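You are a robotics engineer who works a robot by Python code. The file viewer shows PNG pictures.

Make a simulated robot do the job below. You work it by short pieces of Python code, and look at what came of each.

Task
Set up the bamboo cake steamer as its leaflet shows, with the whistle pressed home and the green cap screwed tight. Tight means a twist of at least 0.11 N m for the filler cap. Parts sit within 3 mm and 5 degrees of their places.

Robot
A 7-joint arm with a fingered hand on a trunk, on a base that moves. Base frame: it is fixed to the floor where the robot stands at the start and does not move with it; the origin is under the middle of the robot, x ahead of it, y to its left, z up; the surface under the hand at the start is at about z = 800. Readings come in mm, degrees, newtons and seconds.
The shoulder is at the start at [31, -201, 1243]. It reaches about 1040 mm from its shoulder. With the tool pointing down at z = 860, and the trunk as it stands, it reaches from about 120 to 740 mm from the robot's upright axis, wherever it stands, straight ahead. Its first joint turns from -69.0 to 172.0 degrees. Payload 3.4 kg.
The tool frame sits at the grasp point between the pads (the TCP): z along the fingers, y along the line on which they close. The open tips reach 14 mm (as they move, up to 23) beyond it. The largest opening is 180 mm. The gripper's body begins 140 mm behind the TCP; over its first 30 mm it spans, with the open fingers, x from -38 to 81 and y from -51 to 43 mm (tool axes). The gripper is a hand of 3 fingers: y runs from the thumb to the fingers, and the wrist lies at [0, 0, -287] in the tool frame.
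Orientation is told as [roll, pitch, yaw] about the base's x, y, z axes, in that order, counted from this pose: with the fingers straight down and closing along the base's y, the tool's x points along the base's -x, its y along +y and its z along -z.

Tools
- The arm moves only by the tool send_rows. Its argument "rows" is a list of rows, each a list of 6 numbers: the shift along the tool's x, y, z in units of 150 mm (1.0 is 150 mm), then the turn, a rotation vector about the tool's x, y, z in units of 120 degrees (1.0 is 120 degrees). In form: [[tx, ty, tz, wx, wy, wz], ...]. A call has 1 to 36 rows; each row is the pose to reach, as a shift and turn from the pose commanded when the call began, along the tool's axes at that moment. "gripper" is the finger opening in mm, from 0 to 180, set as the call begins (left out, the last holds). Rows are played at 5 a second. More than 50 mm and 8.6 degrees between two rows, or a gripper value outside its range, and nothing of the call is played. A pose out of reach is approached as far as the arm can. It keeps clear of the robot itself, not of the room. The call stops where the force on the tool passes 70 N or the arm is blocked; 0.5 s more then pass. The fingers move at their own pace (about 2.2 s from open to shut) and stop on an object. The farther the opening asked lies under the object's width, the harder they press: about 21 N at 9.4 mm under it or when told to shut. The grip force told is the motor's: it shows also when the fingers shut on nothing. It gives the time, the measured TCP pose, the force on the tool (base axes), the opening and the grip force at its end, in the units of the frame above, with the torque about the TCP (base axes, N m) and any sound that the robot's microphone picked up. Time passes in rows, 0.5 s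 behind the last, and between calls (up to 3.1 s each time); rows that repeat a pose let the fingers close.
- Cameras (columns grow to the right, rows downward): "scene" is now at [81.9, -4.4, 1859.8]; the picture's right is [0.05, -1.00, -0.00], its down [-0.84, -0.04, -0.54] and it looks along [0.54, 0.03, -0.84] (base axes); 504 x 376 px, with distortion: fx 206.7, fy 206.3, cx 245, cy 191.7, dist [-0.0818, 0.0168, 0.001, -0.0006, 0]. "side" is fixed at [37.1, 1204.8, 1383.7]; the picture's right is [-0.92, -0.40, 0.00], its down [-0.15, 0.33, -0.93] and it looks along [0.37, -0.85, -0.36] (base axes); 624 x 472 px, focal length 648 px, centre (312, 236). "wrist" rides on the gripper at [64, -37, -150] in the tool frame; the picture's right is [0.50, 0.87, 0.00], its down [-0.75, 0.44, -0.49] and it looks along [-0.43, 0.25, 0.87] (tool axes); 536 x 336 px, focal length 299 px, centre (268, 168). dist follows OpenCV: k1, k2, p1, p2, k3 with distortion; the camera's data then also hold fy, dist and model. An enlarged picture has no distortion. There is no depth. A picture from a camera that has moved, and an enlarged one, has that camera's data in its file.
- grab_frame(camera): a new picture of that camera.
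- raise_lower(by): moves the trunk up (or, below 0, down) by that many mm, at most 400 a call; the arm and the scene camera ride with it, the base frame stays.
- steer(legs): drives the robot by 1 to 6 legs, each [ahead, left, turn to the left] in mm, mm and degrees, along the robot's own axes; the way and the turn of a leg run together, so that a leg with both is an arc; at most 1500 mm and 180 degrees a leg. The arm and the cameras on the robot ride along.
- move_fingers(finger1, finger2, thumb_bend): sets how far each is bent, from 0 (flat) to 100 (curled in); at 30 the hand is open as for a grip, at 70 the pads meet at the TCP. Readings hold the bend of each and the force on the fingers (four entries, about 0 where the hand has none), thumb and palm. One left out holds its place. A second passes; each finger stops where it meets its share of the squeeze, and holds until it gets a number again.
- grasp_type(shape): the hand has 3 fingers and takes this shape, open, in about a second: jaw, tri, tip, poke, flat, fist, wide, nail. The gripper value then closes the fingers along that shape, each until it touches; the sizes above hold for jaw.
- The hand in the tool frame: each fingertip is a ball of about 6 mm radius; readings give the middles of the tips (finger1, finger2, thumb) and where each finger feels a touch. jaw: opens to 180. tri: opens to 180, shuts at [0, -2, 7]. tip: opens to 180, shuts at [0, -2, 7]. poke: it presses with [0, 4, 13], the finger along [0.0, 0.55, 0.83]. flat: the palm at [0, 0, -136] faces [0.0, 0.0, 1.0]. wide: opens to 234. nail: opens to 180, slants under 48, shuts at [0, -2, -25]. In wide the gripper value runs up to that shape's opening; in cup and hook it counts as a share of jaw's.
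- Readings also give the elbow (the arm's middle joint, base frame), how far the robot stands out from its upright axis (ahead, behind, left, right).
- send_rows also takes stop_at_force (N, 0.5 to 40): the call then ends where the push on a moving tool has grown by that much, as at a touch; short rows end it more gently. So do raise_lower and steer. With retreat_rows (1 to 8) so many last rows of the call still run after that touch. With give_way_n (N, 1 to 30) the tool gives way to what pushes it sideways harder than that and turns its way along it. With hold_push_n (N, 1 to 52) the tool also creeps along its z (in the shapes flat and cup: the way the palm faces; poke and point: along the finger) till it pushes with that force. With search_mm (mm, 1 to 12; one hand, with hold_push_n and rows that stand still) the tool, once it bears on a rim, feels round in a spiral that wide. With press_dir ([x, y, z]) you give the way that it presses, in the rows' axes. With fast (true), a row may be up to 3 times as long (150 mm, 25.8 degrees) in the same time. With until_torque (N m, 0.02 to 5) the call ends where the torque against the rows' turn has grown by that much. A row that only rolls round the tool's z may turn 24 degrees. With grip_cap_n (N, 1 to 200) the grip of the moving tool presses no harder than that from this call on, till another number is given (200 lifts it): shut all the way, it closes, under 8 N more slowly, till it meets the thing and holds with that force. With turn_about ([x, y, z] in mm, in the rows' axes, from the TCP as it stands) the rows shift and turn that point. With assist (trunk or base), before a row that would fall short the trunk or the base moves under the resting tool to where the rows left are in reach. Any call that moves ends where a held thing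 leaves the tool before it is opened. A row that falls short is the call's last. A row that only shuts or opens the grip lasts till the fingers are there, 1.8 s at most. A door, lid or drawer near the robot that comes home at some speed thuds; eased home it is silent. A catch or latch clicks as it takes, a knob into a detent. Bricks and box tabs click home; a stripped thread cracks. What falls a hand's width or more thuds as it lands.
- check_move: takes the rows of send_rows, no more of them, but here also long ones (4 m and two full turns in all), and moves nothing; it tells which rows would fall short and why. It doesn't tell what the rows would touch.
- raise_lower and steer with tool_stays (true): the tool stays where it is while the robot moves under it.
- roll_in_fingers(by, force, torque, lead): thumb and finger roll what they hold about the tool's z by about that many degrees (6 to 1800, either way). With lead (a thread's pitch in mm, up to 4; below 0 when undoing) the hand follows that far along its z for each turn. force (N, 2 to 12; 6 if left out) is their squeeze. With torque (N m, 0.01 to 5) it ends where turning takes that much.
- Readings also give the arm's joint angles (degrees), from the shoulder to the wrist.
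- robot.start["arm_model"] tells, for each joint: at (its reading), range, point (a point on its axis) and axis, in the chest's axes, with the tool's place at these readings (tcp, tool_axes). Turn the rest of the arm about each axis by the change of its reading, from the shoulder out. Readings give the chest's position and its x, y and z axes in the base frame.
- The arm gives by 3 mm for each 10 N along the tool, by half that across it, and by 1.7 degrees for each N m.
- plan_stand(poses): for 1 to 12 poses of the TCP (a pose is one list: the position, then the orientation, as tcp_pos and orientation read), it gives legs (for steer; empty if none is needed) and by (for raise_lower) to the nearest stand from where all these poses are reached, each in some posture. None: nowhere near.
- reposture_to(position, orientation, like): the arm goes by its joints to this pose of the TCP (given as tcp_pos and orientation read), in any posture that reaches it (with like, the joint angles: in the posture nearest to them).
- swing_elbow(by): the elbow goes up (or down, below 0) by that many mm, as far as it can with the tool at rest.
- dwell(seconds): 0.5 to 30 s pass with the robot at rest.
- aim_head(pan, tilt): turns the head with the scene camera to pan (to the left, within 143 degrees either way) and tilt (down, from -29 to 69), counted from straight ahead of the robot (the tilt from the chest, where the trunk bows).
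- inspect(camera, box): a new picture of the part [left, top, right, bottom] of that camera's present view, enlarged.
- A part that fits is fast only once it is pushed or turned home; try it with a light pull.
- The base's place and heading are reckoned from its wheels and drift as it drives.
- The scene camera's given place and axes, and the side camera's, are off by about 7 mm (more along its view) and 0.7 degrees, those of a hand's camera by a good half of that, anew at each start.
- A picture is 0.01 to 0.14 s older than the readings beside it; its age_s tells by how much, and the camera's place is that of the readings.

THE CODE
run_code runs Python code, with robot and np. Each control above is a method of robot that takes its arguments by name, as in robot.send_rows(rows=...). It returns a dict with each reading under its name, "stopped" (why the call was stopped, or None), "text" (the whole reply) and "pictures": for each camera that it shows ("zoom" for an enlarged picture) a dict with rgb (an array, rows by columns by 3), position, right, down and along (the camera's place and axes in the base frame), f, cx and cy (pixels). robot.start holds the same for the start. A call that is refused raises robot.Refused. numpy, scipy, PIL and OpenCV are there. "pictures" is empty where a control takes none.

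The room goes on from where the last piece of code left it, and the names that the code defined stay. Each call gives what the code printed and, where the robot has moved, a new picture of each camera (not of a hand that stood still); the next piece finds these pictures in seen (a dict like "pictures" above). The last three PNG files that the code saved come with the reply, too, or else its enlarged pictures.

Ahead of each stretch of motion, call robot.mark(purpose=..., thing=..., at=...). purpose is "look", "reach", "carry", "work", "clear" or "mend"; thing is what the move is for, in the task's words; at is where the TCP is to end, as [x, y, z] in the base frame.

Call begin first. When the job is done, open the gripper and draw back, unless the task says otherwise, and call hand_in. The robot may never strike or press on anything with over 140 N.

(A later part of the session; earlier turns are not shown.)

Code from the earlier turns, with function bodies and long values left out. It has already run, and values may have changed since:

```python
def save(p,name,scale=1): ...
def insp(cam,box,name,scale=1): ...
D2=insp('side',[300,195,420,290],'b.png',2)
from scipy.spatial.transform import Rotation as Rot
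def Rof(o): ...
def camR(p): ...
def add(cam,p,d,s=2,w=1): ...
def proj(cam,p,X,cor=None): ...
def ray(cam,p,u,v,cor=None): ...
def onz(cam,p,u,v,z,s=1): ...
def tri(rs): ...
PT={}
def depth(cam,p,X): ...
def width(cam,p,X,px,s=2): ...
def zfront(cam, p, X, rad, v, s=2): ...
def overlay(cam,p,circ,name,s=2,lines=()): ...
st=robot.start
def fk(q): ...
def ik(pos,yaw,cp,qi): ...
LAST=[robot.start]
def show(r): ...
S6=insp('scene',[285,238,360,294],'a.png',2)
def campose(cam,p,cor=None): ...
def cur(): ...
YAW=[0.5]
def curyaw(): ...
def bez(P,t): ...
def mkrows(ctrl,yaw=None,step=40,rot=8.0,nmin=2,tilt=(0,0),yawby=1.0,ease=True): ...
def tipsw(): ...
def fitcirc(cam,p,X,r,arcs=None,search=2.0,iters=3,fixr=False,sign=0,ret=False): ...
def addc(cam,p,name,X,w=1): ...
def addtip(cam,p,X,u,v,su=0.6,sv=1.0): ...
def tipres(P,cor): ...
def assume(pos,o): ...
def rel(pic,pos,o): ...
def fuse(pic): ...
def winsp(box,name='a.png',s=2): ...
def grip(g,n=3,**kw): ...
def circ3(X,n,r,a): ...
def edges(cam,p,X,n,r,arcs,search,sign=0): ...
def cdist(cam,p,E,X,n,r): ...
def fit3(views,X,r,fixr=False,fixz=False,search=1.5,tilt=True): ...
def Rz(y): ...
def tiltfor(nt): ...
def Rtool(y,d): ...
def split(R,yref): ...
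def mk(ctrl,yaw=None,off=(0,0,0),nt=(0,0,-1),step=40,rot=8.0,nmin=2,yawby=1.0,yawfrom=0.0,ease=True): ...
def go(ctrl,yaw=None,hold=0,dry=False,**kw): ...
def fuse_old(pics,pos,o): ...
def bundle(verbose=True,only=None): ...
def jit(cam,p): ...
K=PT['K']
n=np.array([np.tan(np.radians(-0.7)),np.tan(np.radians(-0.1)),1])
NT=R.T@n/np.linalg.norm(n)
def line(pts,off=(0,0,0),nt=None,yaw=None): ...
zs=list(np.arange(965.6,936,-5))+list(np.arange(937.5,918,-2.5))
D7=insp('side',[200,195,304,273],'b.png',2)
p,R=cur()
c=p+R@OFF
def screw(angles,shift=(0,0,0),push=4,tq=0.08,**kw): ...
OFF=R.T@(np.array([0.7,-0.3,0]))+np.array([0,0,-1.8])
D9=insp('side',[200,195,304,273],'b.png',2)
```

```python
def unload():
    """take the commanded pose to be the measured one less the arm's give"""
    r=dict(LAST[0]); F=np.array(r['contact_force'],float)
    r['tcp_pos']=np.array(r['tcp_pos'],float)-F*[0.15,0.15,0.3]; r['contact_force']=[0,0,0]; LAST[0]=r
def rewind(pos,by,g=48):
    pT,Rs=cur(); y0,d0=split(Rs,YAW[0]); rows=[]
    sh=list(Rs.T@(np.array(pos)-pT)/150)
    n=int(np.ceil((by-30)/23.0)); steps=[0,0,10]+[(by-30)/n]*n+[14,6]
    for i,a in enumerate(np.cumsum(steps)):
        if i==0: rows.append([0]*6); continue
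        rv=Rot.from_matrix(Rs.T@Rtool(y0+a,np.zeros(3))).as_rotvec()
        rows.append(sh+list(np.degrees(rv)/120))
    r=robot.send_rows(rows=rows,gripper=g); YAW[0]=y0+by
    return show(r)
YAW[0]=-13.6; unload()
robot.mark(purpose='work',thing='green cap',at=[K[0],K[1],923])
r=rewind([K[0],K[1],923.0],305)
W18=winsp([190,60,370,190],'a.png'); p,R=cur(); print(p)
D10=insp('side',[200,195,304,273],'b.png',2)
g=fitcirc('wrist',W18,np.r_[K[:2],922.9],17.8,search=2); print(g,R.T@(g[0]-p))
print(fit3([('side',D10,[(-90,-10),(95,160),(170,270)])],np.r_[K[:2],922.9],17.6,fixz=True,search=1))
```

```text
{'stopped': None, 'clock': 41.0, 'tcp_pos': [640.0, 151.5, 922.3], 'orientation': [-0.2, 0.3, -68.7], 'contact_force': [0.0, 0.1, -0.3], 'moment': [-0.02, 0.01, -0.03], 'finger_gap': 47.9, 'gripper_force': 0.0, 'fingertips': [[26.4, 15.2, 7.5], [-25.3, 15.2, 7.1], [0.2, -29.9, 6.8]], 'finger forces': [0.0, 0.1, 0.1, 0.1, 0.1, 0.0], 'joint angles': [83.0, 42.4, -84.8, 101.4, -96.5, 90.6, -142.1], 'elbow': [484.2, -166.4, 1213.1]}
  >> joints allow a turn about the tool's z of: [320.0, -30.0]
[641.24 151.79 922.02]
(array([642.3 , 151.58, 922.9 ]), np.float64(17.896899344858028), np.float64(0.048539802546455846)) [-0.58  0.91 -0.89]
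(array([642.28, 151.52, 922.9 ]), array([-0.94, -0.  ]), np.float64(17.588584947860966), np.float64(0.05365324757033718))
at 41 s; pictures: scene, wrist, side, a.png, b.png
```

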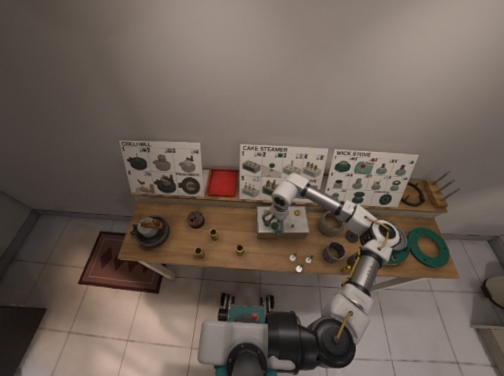

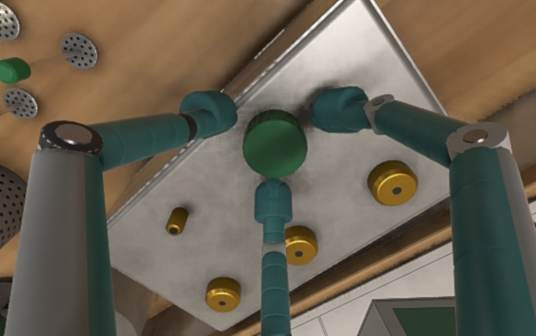

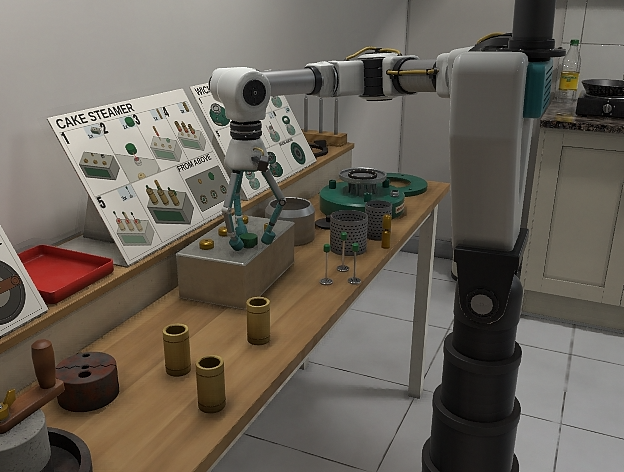

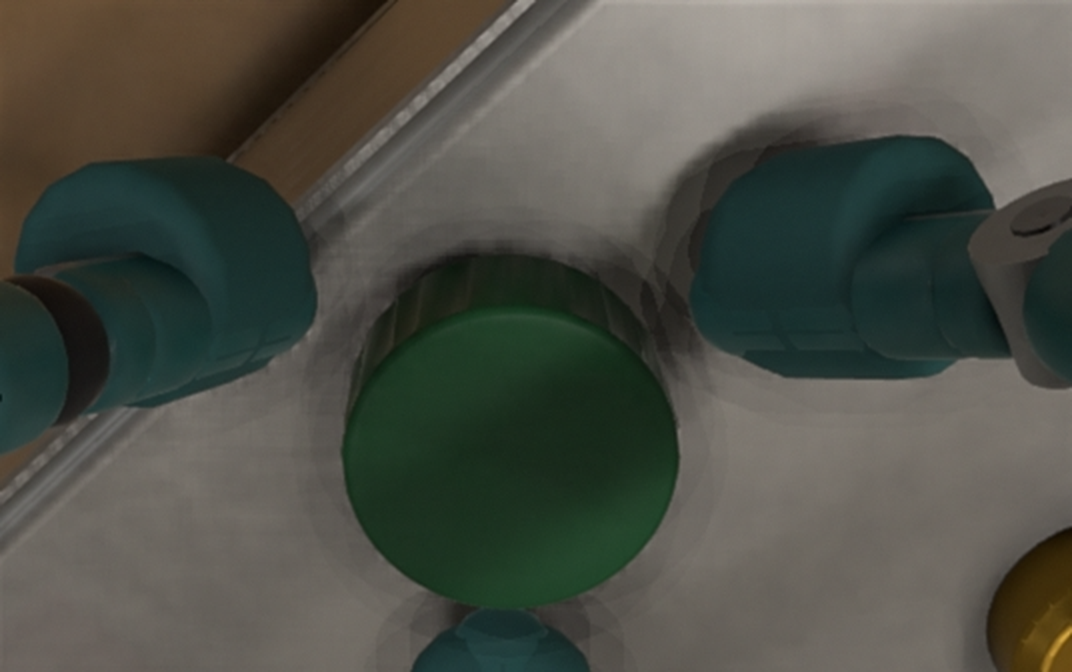

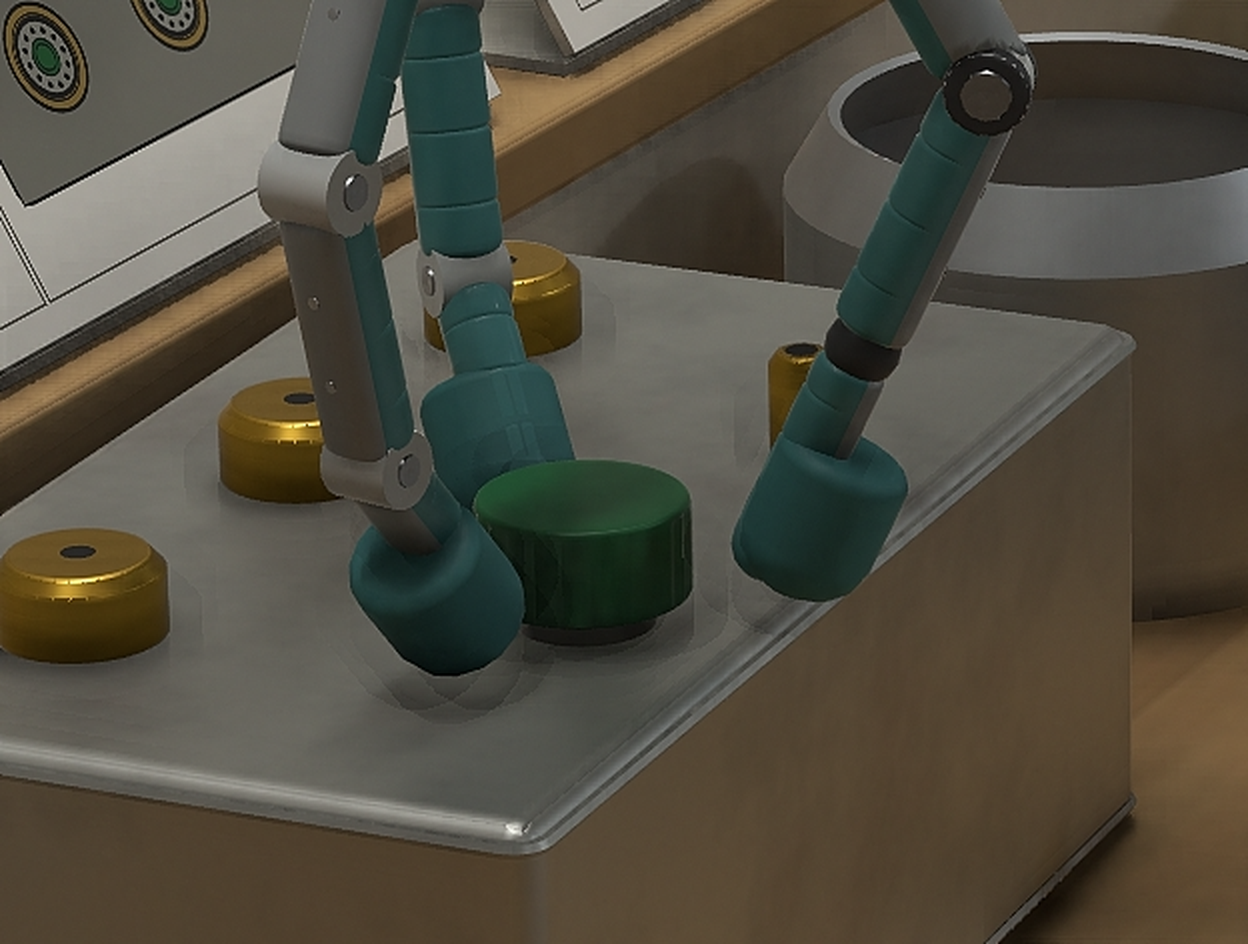

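```python
r=grip(22,2,grip_cap_n=15)
OFF=np.array([-0.5,0.7,-0.9])
r=screw(list(np.cumsum([3]+[5.6]*35)),tq=0.12,push=3)
D9=insp('side',[200,195,304,273],'b.png',2)
```

```text
{'stopped': None, 'clock': 42.5, 'tcp_pos': [641.1, 151.6, 922.0], 'orientation': [-0.2, 0.3, -68.8], 'contact_force': [0.5, 0.1, 0.4], 'moment': [0.0, -0.04, 0.02], 'finger_gap': 35.1, 'gripper_force': 10.5, 'fingertips': [[18.3, 9.6, 6.2], [-19.1, 11.1, 7.0], [0.6, -20.2, 6.2]], 'finger forces': [7.5, 8.7, 0.0, 0.0, 7.3, 0.0], 'joint angles': [82.9, 42.4, -84.8, 101.4, -96.5, 90.5, -142.0], 'elbow': [484.2, -166.4, 1213.1]}
  >> mean force: [0.5, -0.18, 0.11] | touch: [[14.7, 8.7, 5.0], [-15.7, 8.4, 7.4], [0.2, -16.9, 6.6]] | joints allow a turn about the tool's z of: [320.0, -30.0]
{'stopped': None, 'clock': 50.4, 'tcp_pos': [643.0, 149.8, 917.7], 'orientation': [-0.6, 0.2, 92.2], 'contact_force': [0.8, 0.2, 2.9], 'moment': [0.02, 0.0, 0.01], 'finger_gap': 35.3, 'gripper_force': 15.1, 'fingertips': [[17.4, 9.8, 5.9], [-19.7, 11.4, 6.0], [0.3, -20.7, 5.8]], 'finger forces': [13.3, 14.1, 0.1, 0.1, 12.3, 0.1], 'joint angles': [74.4, 41.3, -73.8, 101.8, -102.6, 97.0, 56.2], 'elbow': [480.6, -164.0, 1173.0]}
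  >> touch: [[15.0, 9.3, 5.8], [-15.9, 8.9, 5.8], [0.2, -17.3, 6.0]] | joints allow a turn about the tool's z of: [120.0, -230.0]
at 50 s; pictures: scene, wrist, side, b.png
```

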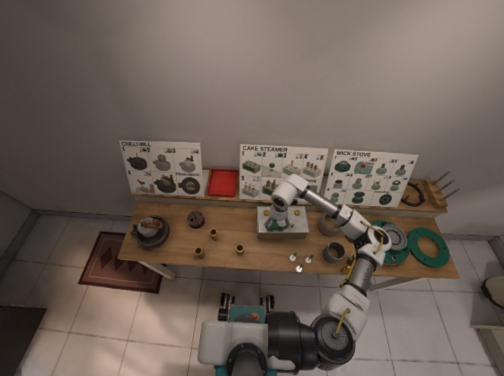

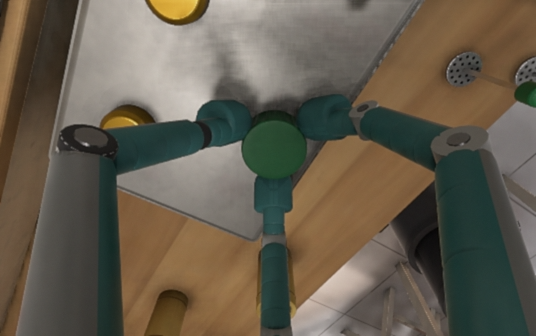

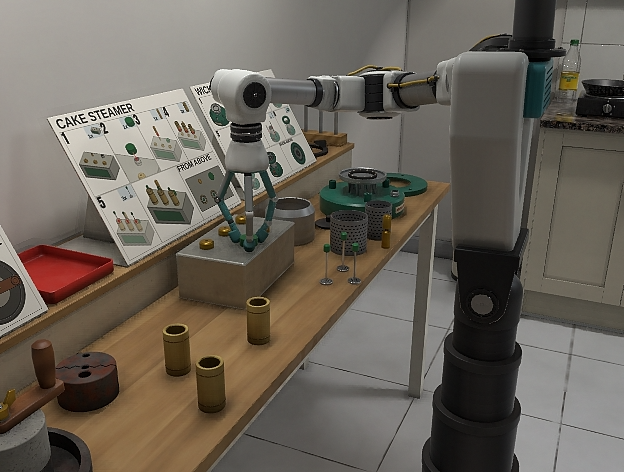

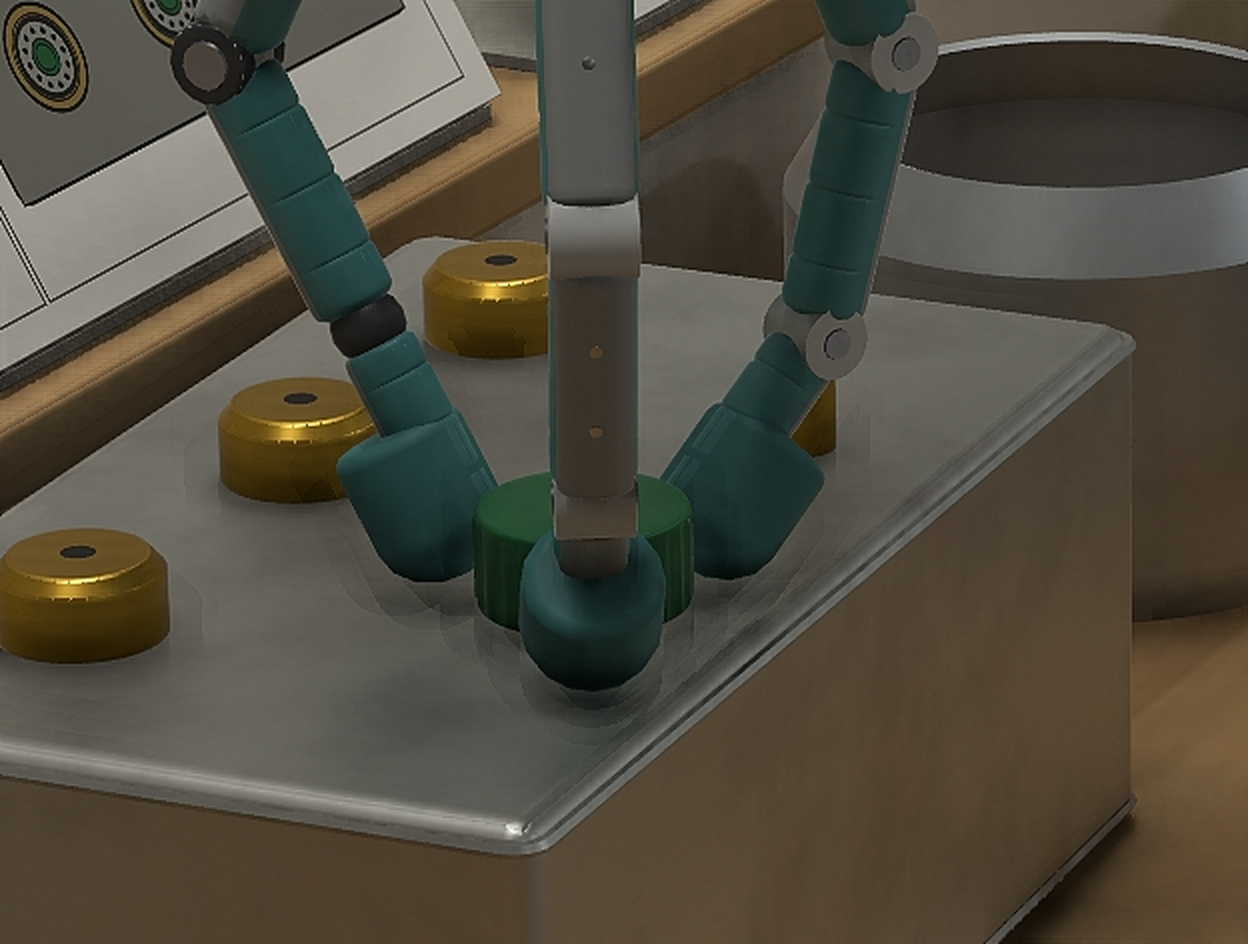

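```python
r=screw(list(np.cumsum([3]+[4.0]*27)),tq=0.14,push=3)
D9=insp('side',[200,195,304,273],'b.png',2)
```

```text
{'stopped': None, 'clock': 56.6, 'tcp_pos': [641.6, 150.5, 918.2], 'orientation': [-0.6, 0.4, -18.6], 'contact_force': [0.4, 0.7, 2.7], 'moment': [0.03, -0.05, 0.01], 'finger_gap': 35.6, 'gripper_force': 15.0, 'fingertips': [[17.4, 9.8, 5.9], [-19.7, 11.4, 6.0], [-0.7, -20.2, 5.4]], 'finger forces': [13.2, 14.5, 0.0, 0.0, 11.8, 0.0], 'joint angles': [67.9, 39.3, -65.0, 101.1, -106.5, 103.1, 165.2], 'elbow': [477.5, -154.5, 1138.3]}
  >> touch: [[14.8, 8.7, 6.1], [-16.8, 9.0, 5.9], [0.0, -17.3, 6.0]] | joints allow a turn about the tool's z of: [10.0, -340.0]
at 57 s; pictures: scene, wrist, side, b.png
```

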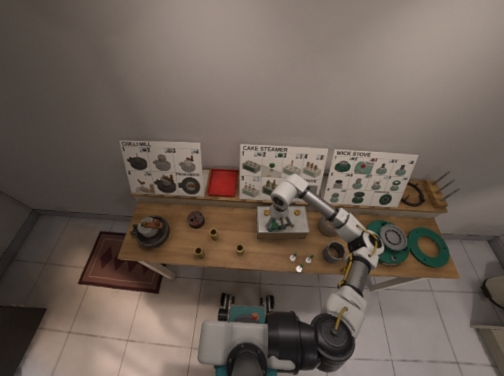

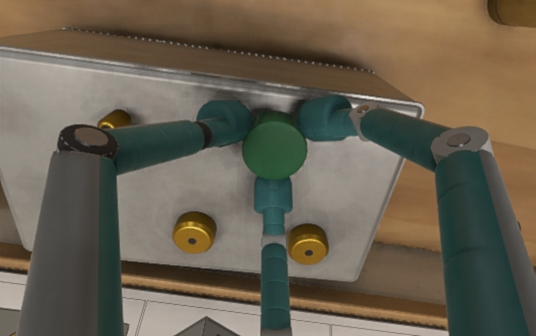

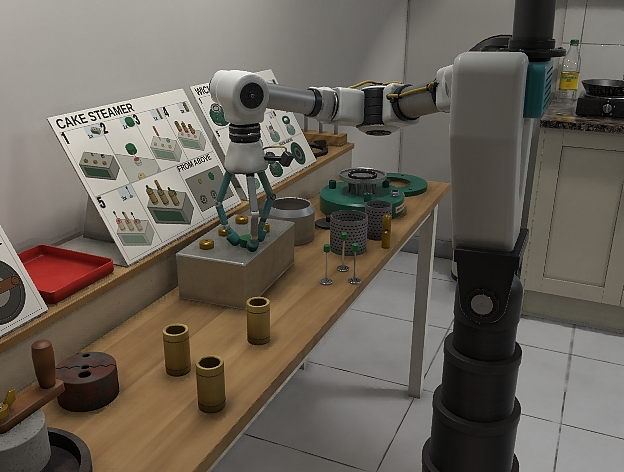

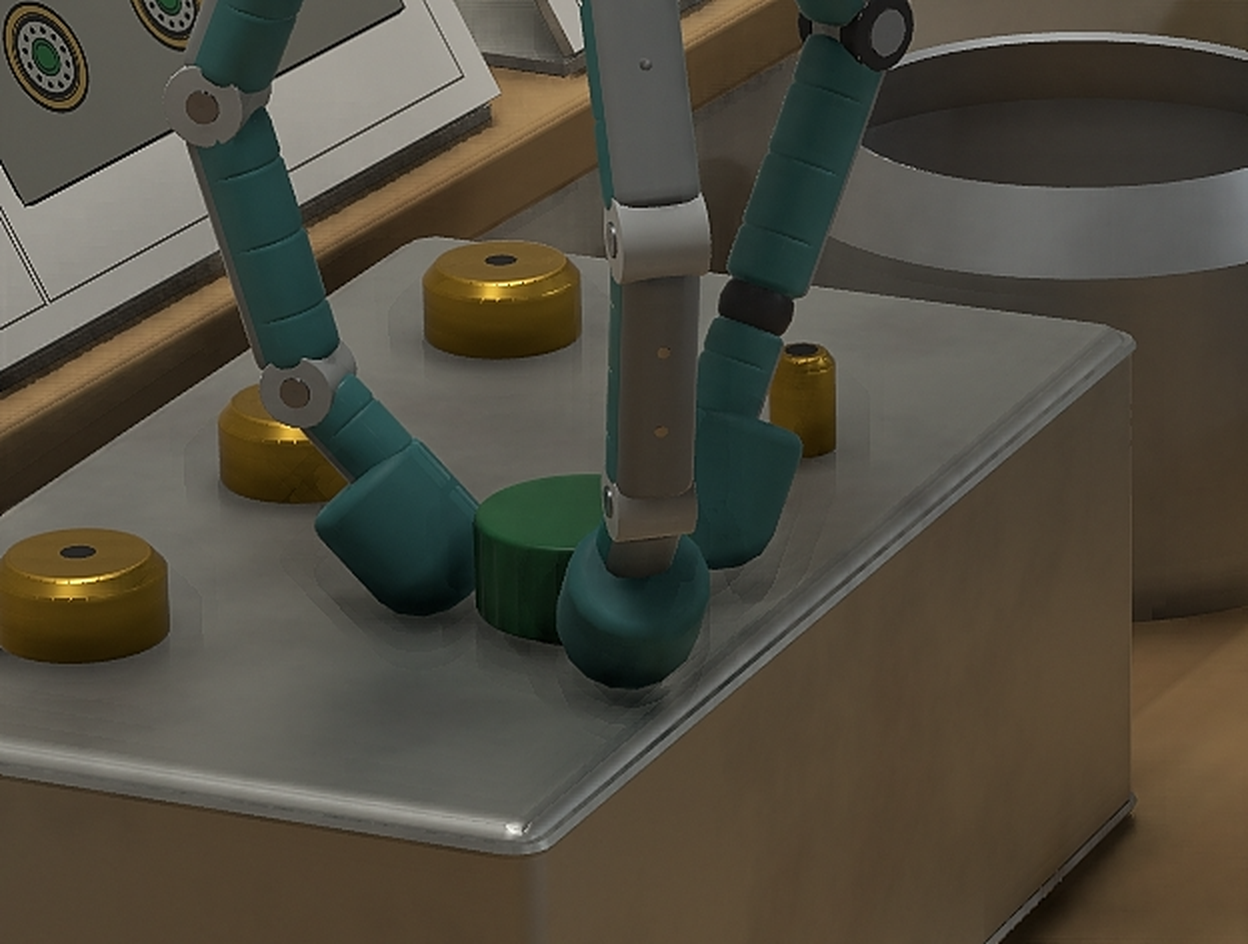

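```python
YAW[0]=-18.6; W17=winsp([190,60,370,190],'a.png'); unload()
r=rewind([K[0]-0.4,K[1],920.3],250)
W18=winsp([190,60,370,190],'a.png'); p,R=cur(); print(p)
D10=insp('side',[200,195,304,273],'b.png',2)
g=fitcirc('wrist',W18,np.r_[K[:2],920.3],17.8,search=2); print(g,R.T@(g[0]-p))
```

```text
{'stopped': None, 'clock': 61.1, 'tcp_pos': [642.1, 152.1, 921.0], 'orientation': [0.3, 0.0, -128.7], 'contact_force': [-0.2, 0.5, -0.4], 'moment': [0.0, -0.01, 0.0], 'finger_gap': 48.2, 'gripper_force': 0.1, 'fingertips': [[24.9, 15.0, 6.4], [-26.0, 14.8, 6.5], [-0.8, -30.1, 6.7]], 'finger forces': [0.0, 0.1, 0.0, 0.0, 0.1, 0.0], 'joint angles': [78.4, 41.7, -78.9, 101.4, -99.7, 94.2, -82.5], 'elbow': [482.7, -162.8, 1192.7]}
  >> joints allow a turn about the tool's z of: [260.0, -90.0]
[641.82 151.67 920.68]
(array([641.63, 151.31, 920.3 ]), np.float64(17.986996257243327), np.float64(0.054058451504072735)) [-0.39  0.08  0.38]
at 61 s; pictures: scene, wrist, side, a.png, b.png
```

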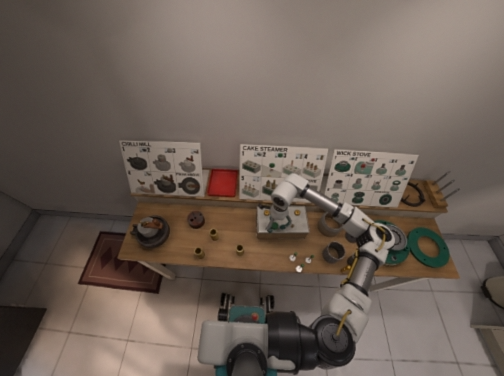

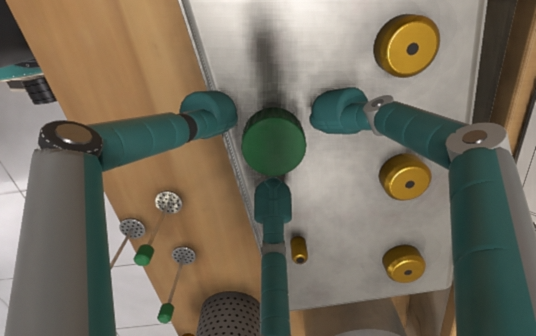

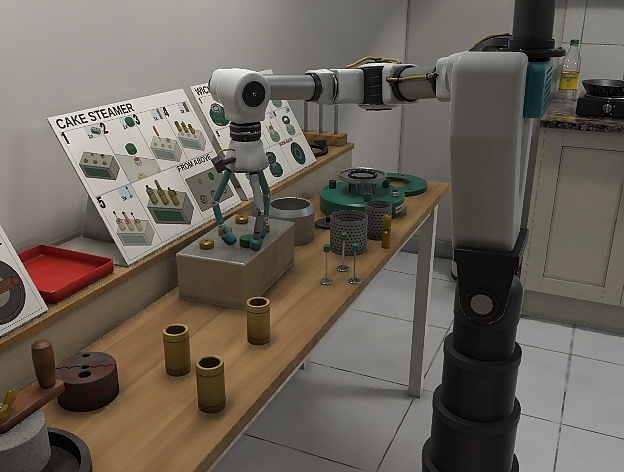

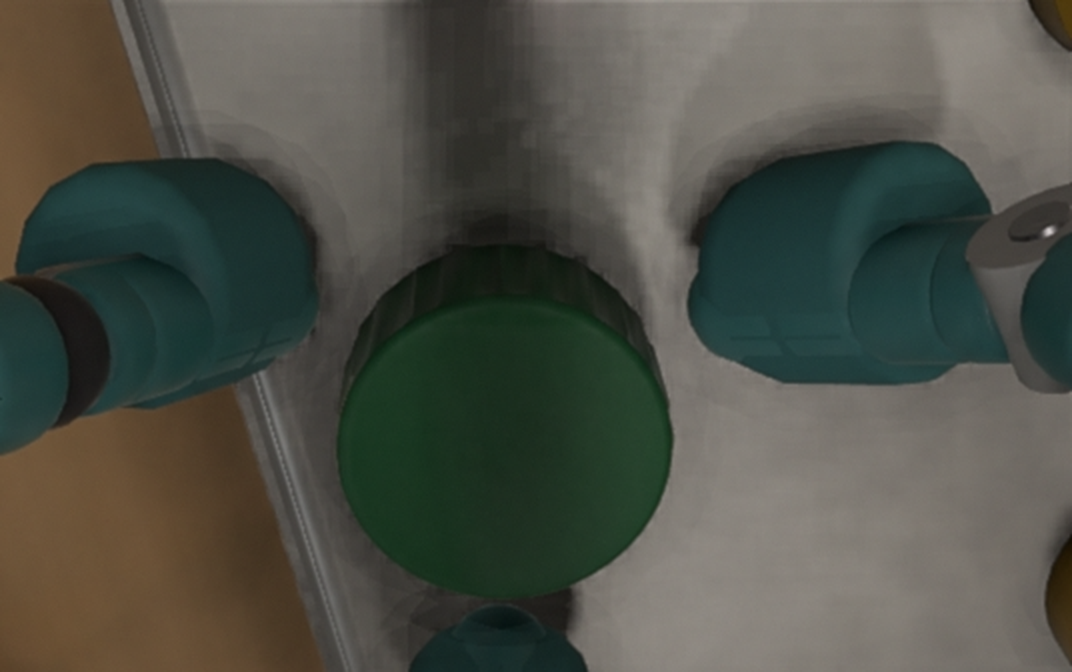

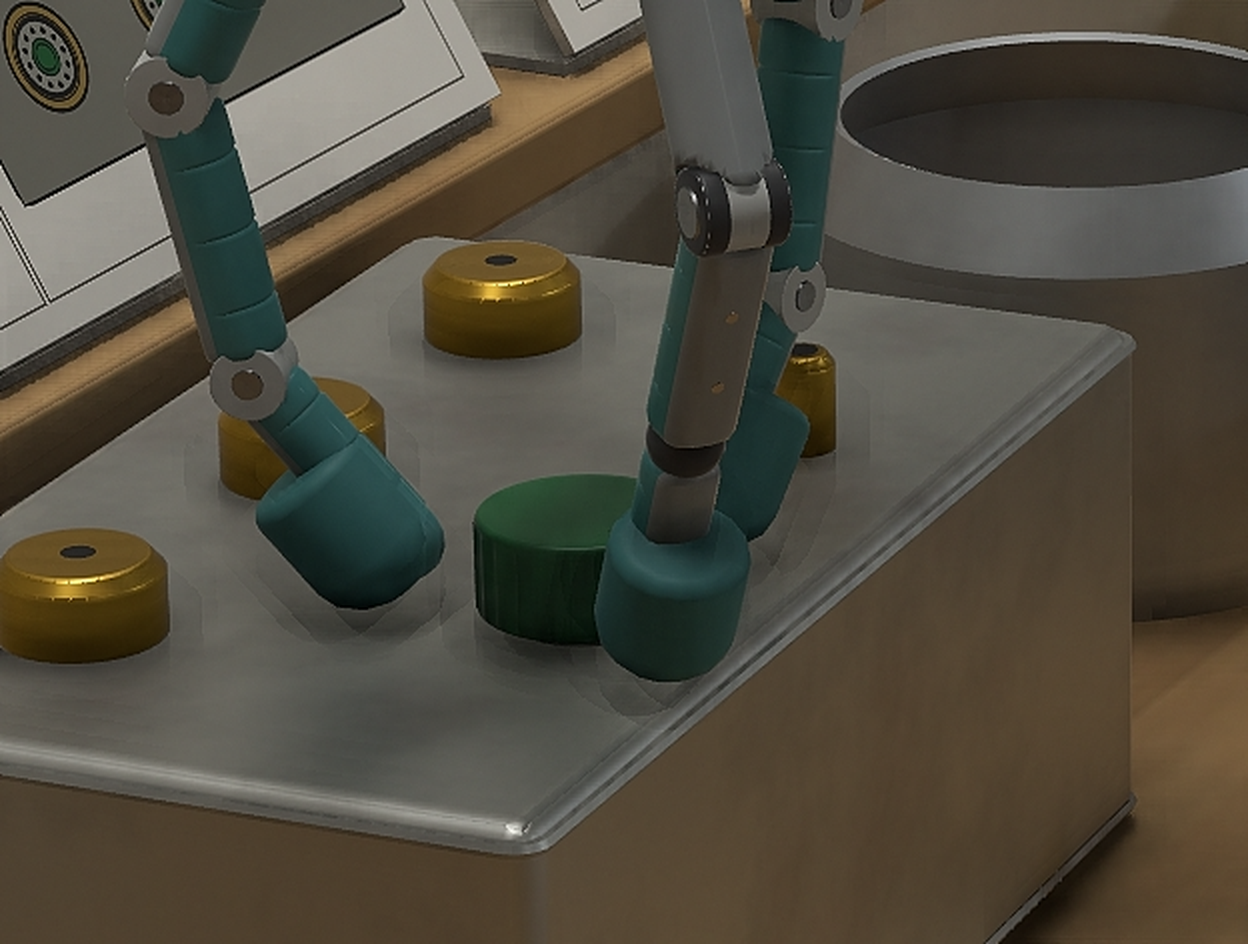

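```python
W19=winsp([270,120,500,300],'a.png'); W20=winsp([90,180,290,336],'c.png')
print({n:np.round(proj('wrist',W20,PT[n])*2,1).tolist() for n in ['A','Ad','B','Bd','C','Cd']})
r=grip(22,2)
OFF=np.array([-0.4,0.4,0.0])
r=screw(list(np.cumsum([3]+[4.0]*35)),tq=0.14,push=3)
D9=insp('side',[200,195,304,273],'b.png',2)
```

```text
{'A': [331.7, 349.0], 'Ad': [448.0, 97.1], 'B': [141.9, 474.5], 'Bd': [291.7, 209.6], 'C': [428.2, 598.8], 'Cd': [513.0, 325.7]}
{'stopped': None, 'clock': 62.2, 'tcp_pos': [642.0, 152.1, 920.5], 'orientation': [0.4, 0.1, -128.7], 'contact_force': [0.2, 0.8, 0.5], 'moment': [-0.04, -0.02, 0.06], 'finger_gap': 34.1, 'gripper_force': 14.5, 'fingertips': [[18.6, 11.0, 6.9], [-18.3, 11.2, 6.1], [0.4, -20.9, 5.7]], 'finger forces': [12.4, 12.6, 0.0, 0.1, 13.8, 0.0], 'joint angles': [79.2, 41.8, -80.0, 101.5, -99.3, 93.6, -82.3], 'elbow': [484.7, -165.5, 1195.0]}
  >> mean force: [-0.26, 0.24, 0.07] | touch: [[13.6, 8.9, 7.1], [-16.7, 9.8, 6.5], [-0.6, -17.3, 5.7]] | joints allow a turn about the tool's z of: [260.0, -90.0]
{'stopped': 'stopped in row 25: the torque grew by the amount asked; the commanded pose is now the measured one', 'clock': 68.2, 'tcp_pos': [642.3, 151.9, 917.3], 'orientation': [0.6, -0.4, 137.8], 'contact_force': [0.3, -1.3, 1.0], 'moment': [0.0, -0.03, 0.13], 'finger_gap': 35.8, 'gripper_force': 15.6, 'fingertips': [[18.3, 8.8, 5.4], [-18.7, 9.6, 6.1], [-0.3, -21.9, 5.8]], 'finger forces': [13.7, 10.8, 0.0, 0.0, 14.4, 0.1], 'joint angles': [74.9, 41.1, -74.5, 100.8, -101.4, 97.0, 10.1], 'elbow': [483.2, -159.0, 1173.1]}
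  >> touch: [[16.2, 7.3, 6.8], [-14.4, 7.0, 6.1], [-0.7, -17.8, 5.6]] | joints allow a turn about the tool's z of: [170.0, -180.0]
at 68 s; pictures: scene, wrist, side, a.png, c.png, b.png
```

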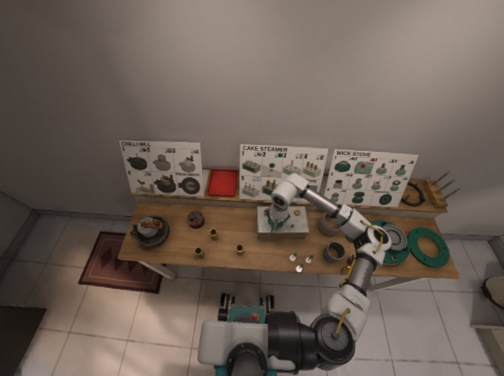

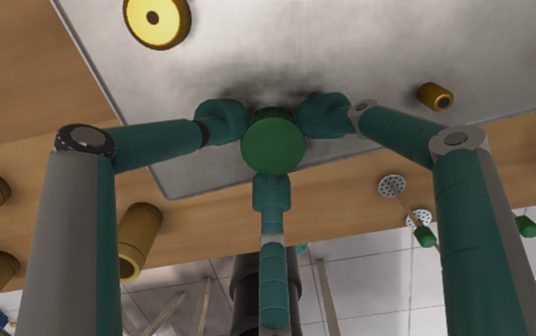

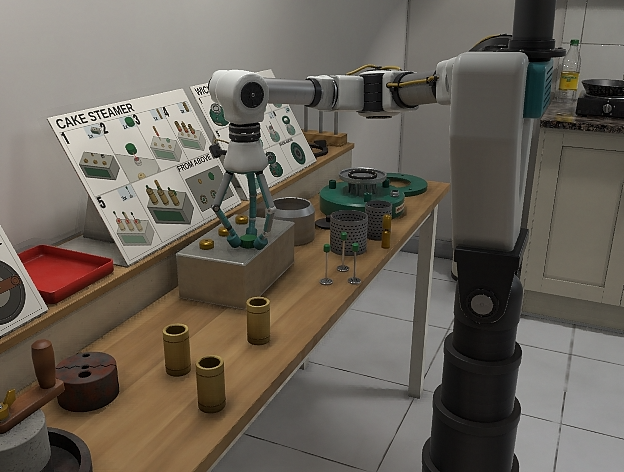

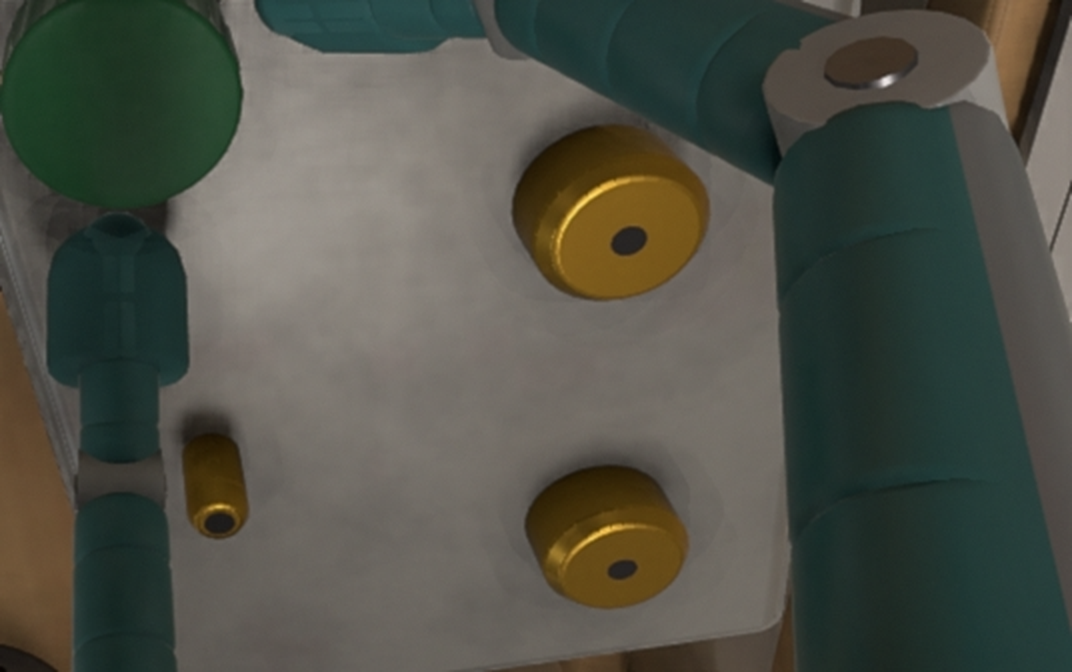

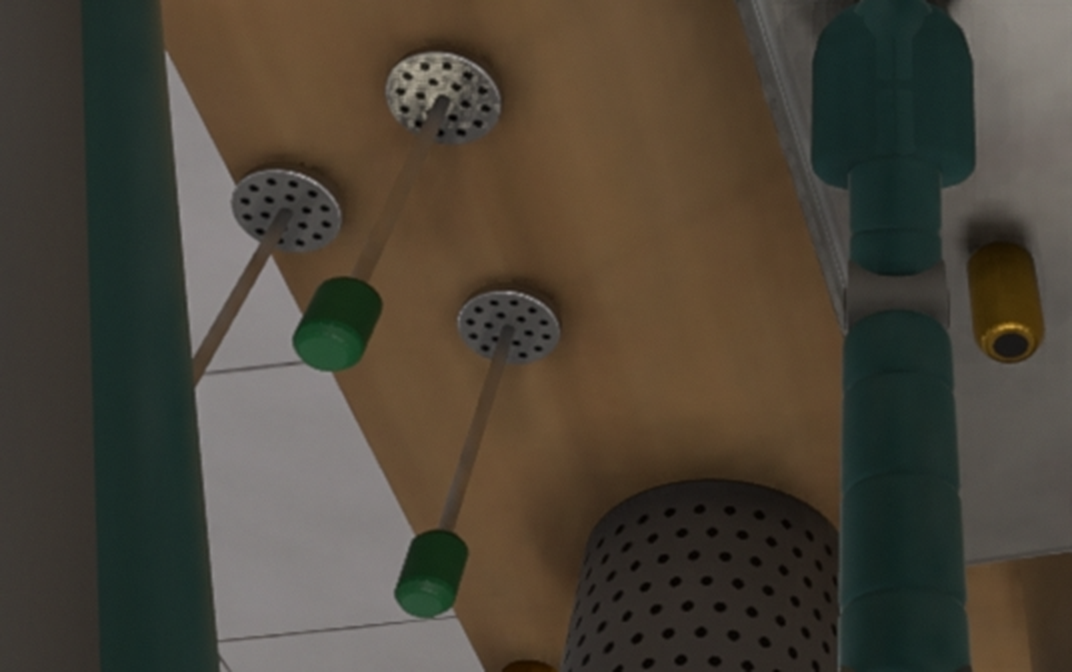

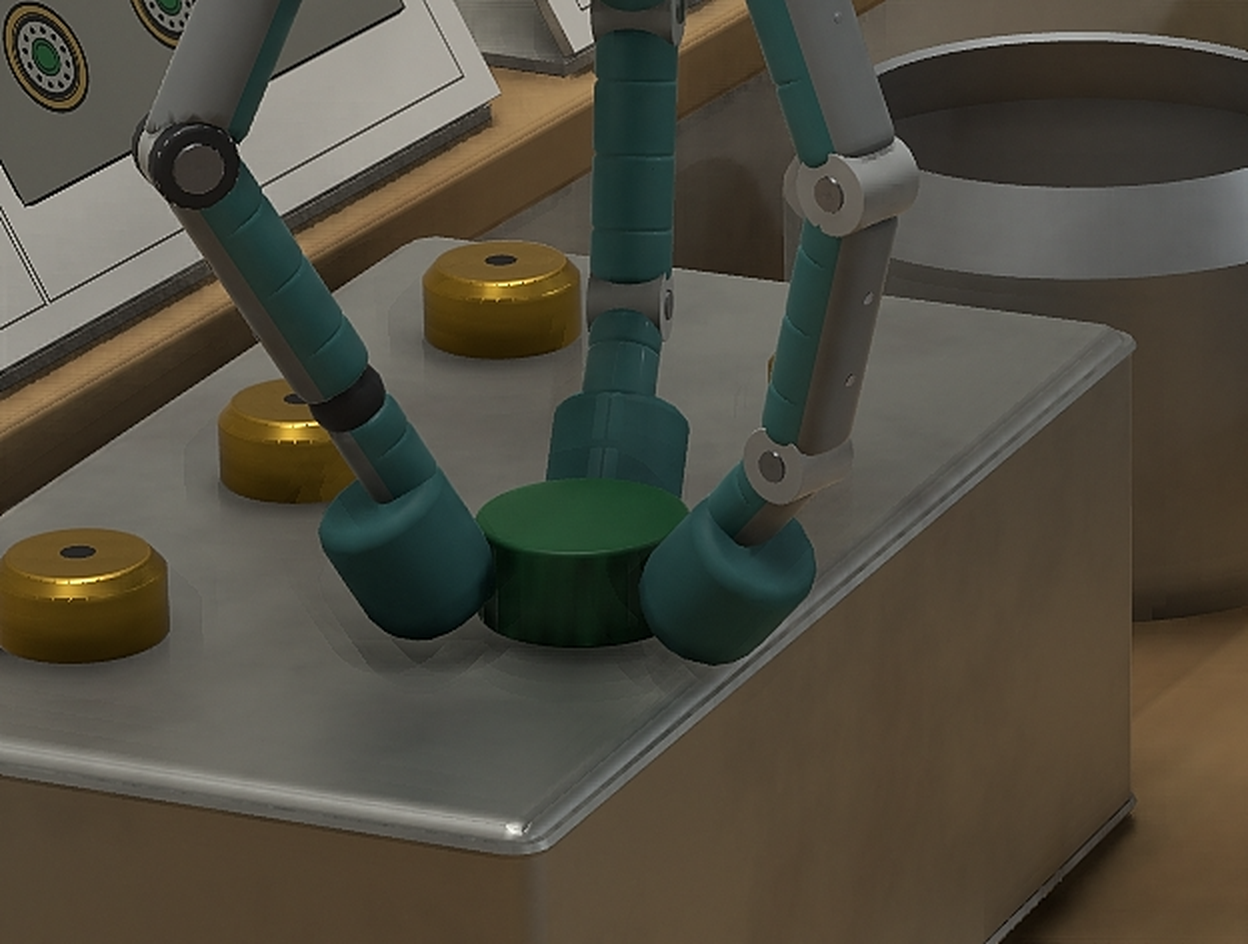

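```python
YAW[0]=137.8
r=screw([1,2,3,4,5,6],tq=0.05,push=0)
print(r['text'])
D9=insp('side',[200,195,304,273],'b.png',2)
```

```text
{'stopped': 'stopped in row 4: the torque grew by the amount asked; the commanded pose is now the measured one', 'clock': 69.4, 'tcp_pos': [642.5, 151.8, 917.4], 'orientation': [0.5, -0.6, 135.6], 'contact_force': [-1.0, 0.4, -0.1], 'moment': [-0.02, -0.03, 0.15], 'finger_gap': 35.7, 'gripper_force': 14.6, 'fingertips': [[19.5, 10.0, 5.6], [-18.7, 9.6, 6.1], [-0.3, -21.9, 5.8]], 'finger forces': [13.4, 11.3, 0.1, 0.0, 14.0, 0.1], 'joint angles': [74.8, 41.2, -74.3, 100.7, -101.3, 97.0, 12.1], 'elbow': [483.1, -160.1, 1175.3]}
  >> touch: [[15.7, 8.4, 5.3], [-14.8, 8.2, 6.0], [-0.1, -17.9, 6.1]] | joints allow a turn about the tool's z of: [160.0, -180.0]
clock: 69.4
tcp_pos: [642.5, 151.8, 917.4]
orientation: [0.5, -0.6, 135.6]
contact_force: [-1.0, 0.4, -0.1]
moment: [-0.02, -0.03, 0.15]
finger_gap: 35.7
gripper_force: 14.6
shape: jaw
bend: [64.0, 64.0, 62.0]
finger forces: [13.4, 11.3, 0.1, 0.0, 14.0, 0.1]
fingertips: [[19.5, 10.0, 5.6], [-18.7, 9.6, 6.1], [-0.3, -21.9, 5.8]]
touch: [[15.7, 8.4, 5.3], [-14.8, 8.2, 6.0], [-0.1, -17.9, 6.1]]
joint angles: [74.8, 41.2, -74.3, 100.7, -101.3, 97.0, 12.1]
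elbow: [483.1, -160.1, 1175.3]
joints allow a turn about the tool's z of: [160.0, -180.0]
trunk travel left (down, up): [-362.0, 181.0]
robot x, y, heading: [151.2, 265.1, 0.5]
stands out: [600.0, 262.0, 246.0, 515.0]
chest position: [163.4, 260.7, 1255.8]
chest axes: [[0.9994, 0.0091, -0.0331], [-0.009, 1.0, 0.004], [0.0331, -0.0037, 0.9994]]
head pan, tilt: [2.9, 57.4]
stopped in row 4: the torque grew by the amount asked; the commanded pose is now the measured one
at 69 s; pictures: scene, wrist, side, b.png
```

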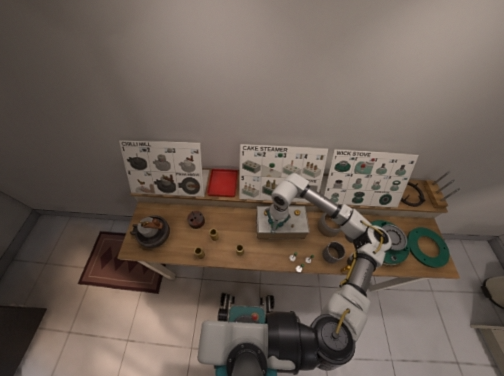

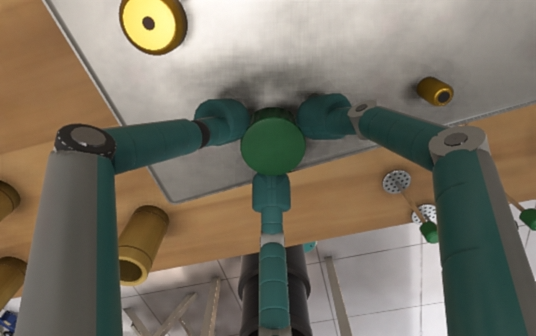

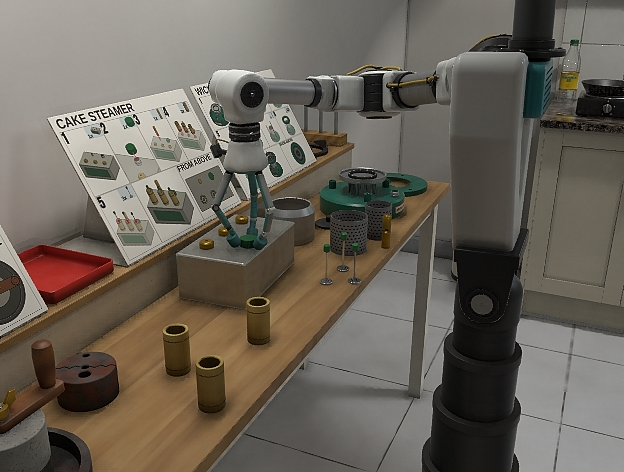

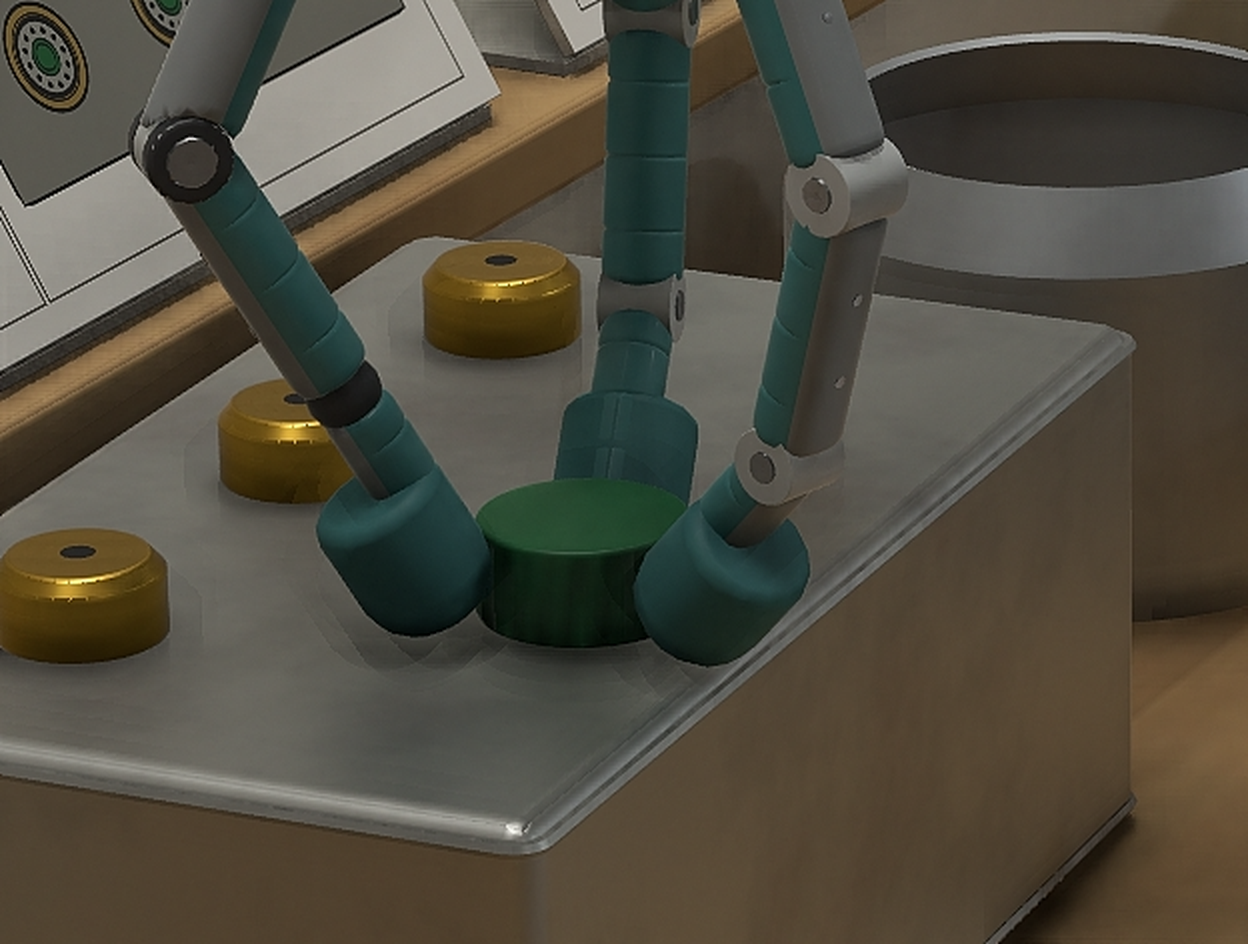

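```python
add('wrist',W19,dict(N2=(629,241),N3=(622.5,569.5),P=(219,523)))
add('wrist',W20,dict(Ad=(444,97),Bd=(286.5,209.5),Cd=(509,326)))
s=bundle(only=['W','P','K','N1','N2','N3','A','B','C','T1','T2','T3'])
cyl1=tri([ray('side',D2,515/2,207/2),ray('scene',S6,686/2,173/2)]); cyl2=onz('side',D2,810,92,cyl1[2],2); print(cyl1,cyl2,onz('wrist',st['pictures']['wrist']|{'old':True},197,36,cyl1[2]))
Wp=PT['W']
for c in (cyl1,cyl2): d=c-Wp; print(np.degrees(np.arctan2(d[1],d[0])),np.hypot(*d[:2]))
YAW[0]=135.6; p,R=cur()
path=[[p[0],p[1],1010],[p[0]-20,p[1]-40,1010],[Wp[0],Wp[1],1010],[Wp[0],Wp[1],908]]
rows,pts,ys=mk(path,yaw=77,yawfrom=0.1,yawby=0.85,step=42)
print(np.round(np.c_[pts,ys])); print(robot.check_move(rows=rows)['text'])
```

```text
cost 53.8 251 max 3.9110747302415945
scene [-0.83 -4.37 -0.7  -0.21 -0.4  -0.23]
side [ 0.66  1.27  0.11  0.47 -0.08 -0.36]
wrist [-3.32  1.62  2.53 -0.39  0.15  0.1 ]
drift [0.53 5.21 0.06]
scene [  81.9   -4.4 1859.8] [ 0.15 -0.08 -0.35 -0.03 -0.01  0.03]
scene [ 232.2  263.2 1859.8] [-0.07  0.1   0.41  0.04  0.02 -0.02]
wrist [ 426.3 -223.  1254.7] [-0.13  0.11 -0.47 -0.04  0.03 -0.04]
wrist [ 572.8  192.9 1115.4] [-0.46 -0.51  0.37  0.01 -0.03  0.  ]
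wrist [ 578.5   47.5 1253.5] [-0.11  0.33  0.46  0.04 -0.01 -0.01]
wrist [ 595.8  442.3 1056. ] [-0.21 -0.15  0.07 -0.01  0.01  0.  ]
wrist [ 652.   226.4 1070.2] [ 0.38 -0.05 -0.51 -0.01  0.02  0.06]
A [515.25  47.93 888.4 ] [0.53 0.51 0.79]
B [462.81  18.87 888.4 ] [0.6  0.59 0.79]
C [508.31 -31.84 888.35] [0.63 0.62 0.79]
K [642.51 151.59 916.38] [0.39 0.39 0.77]
N1 [715.73 191.5  915.44] [0.41 0.41 0.79]
N2 [720.92 111.92 915.46] [0.46 0.45 0.8 ]
N3 [726.22  32.25 915.46] [0.55 0.53 0.8 ]
P [648.14  62.16 919.4 ] [0.47 0.46 0.79]
T1 [531.31 318.45 875.5 ] [0.42 0.44 0.73]
T2 [603.77 460.49 875.54] [0.48 0.57 0.73]
T3 [502.21 520.51 875.5 ] [0.6  0.67 0.73]
W [ 464.28 -202.76  883.68] [0.88 0.89 0.95]
[ 542.48 -154.28  885.1 ] [ 507.46 -269.    885.1 ] [ 504.3  -268.28  885.1 ]
31.801866451636073 92.00647889909794
-56.90319823486509 79.07144151128445
[[ 642.  152.  917.  136.]
 [ 642.  151.  934.  136.]
 [ 637.  141.  965.  135.]
 [ 622.  111.  987.  128.]
 [ 603.   74.  995.  121.]
 [ 585.   37.  998.  115.]
 [ 566.   -0.  997.  108.]
 [ 547.  -38.  994.  101.]
 [ 529.  -74.  988.   94.]
 [ 510. -111.  980.   87.]
 [ 493. -147.  967.   80.]
 [ 476. -180.  949.   77.]
 [ 466. -200.  924.   77.]
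 [ 464. -203.  908.   77.]]
every row is in reach
fingertips at the last pose, as now bent (base frame): [[450.0, -220.0, 902.0], [459.0, -183.0, 902.0], [485.0, -208.0, 902.0]]
at 69 s; pictures: scene, wrist, side
```

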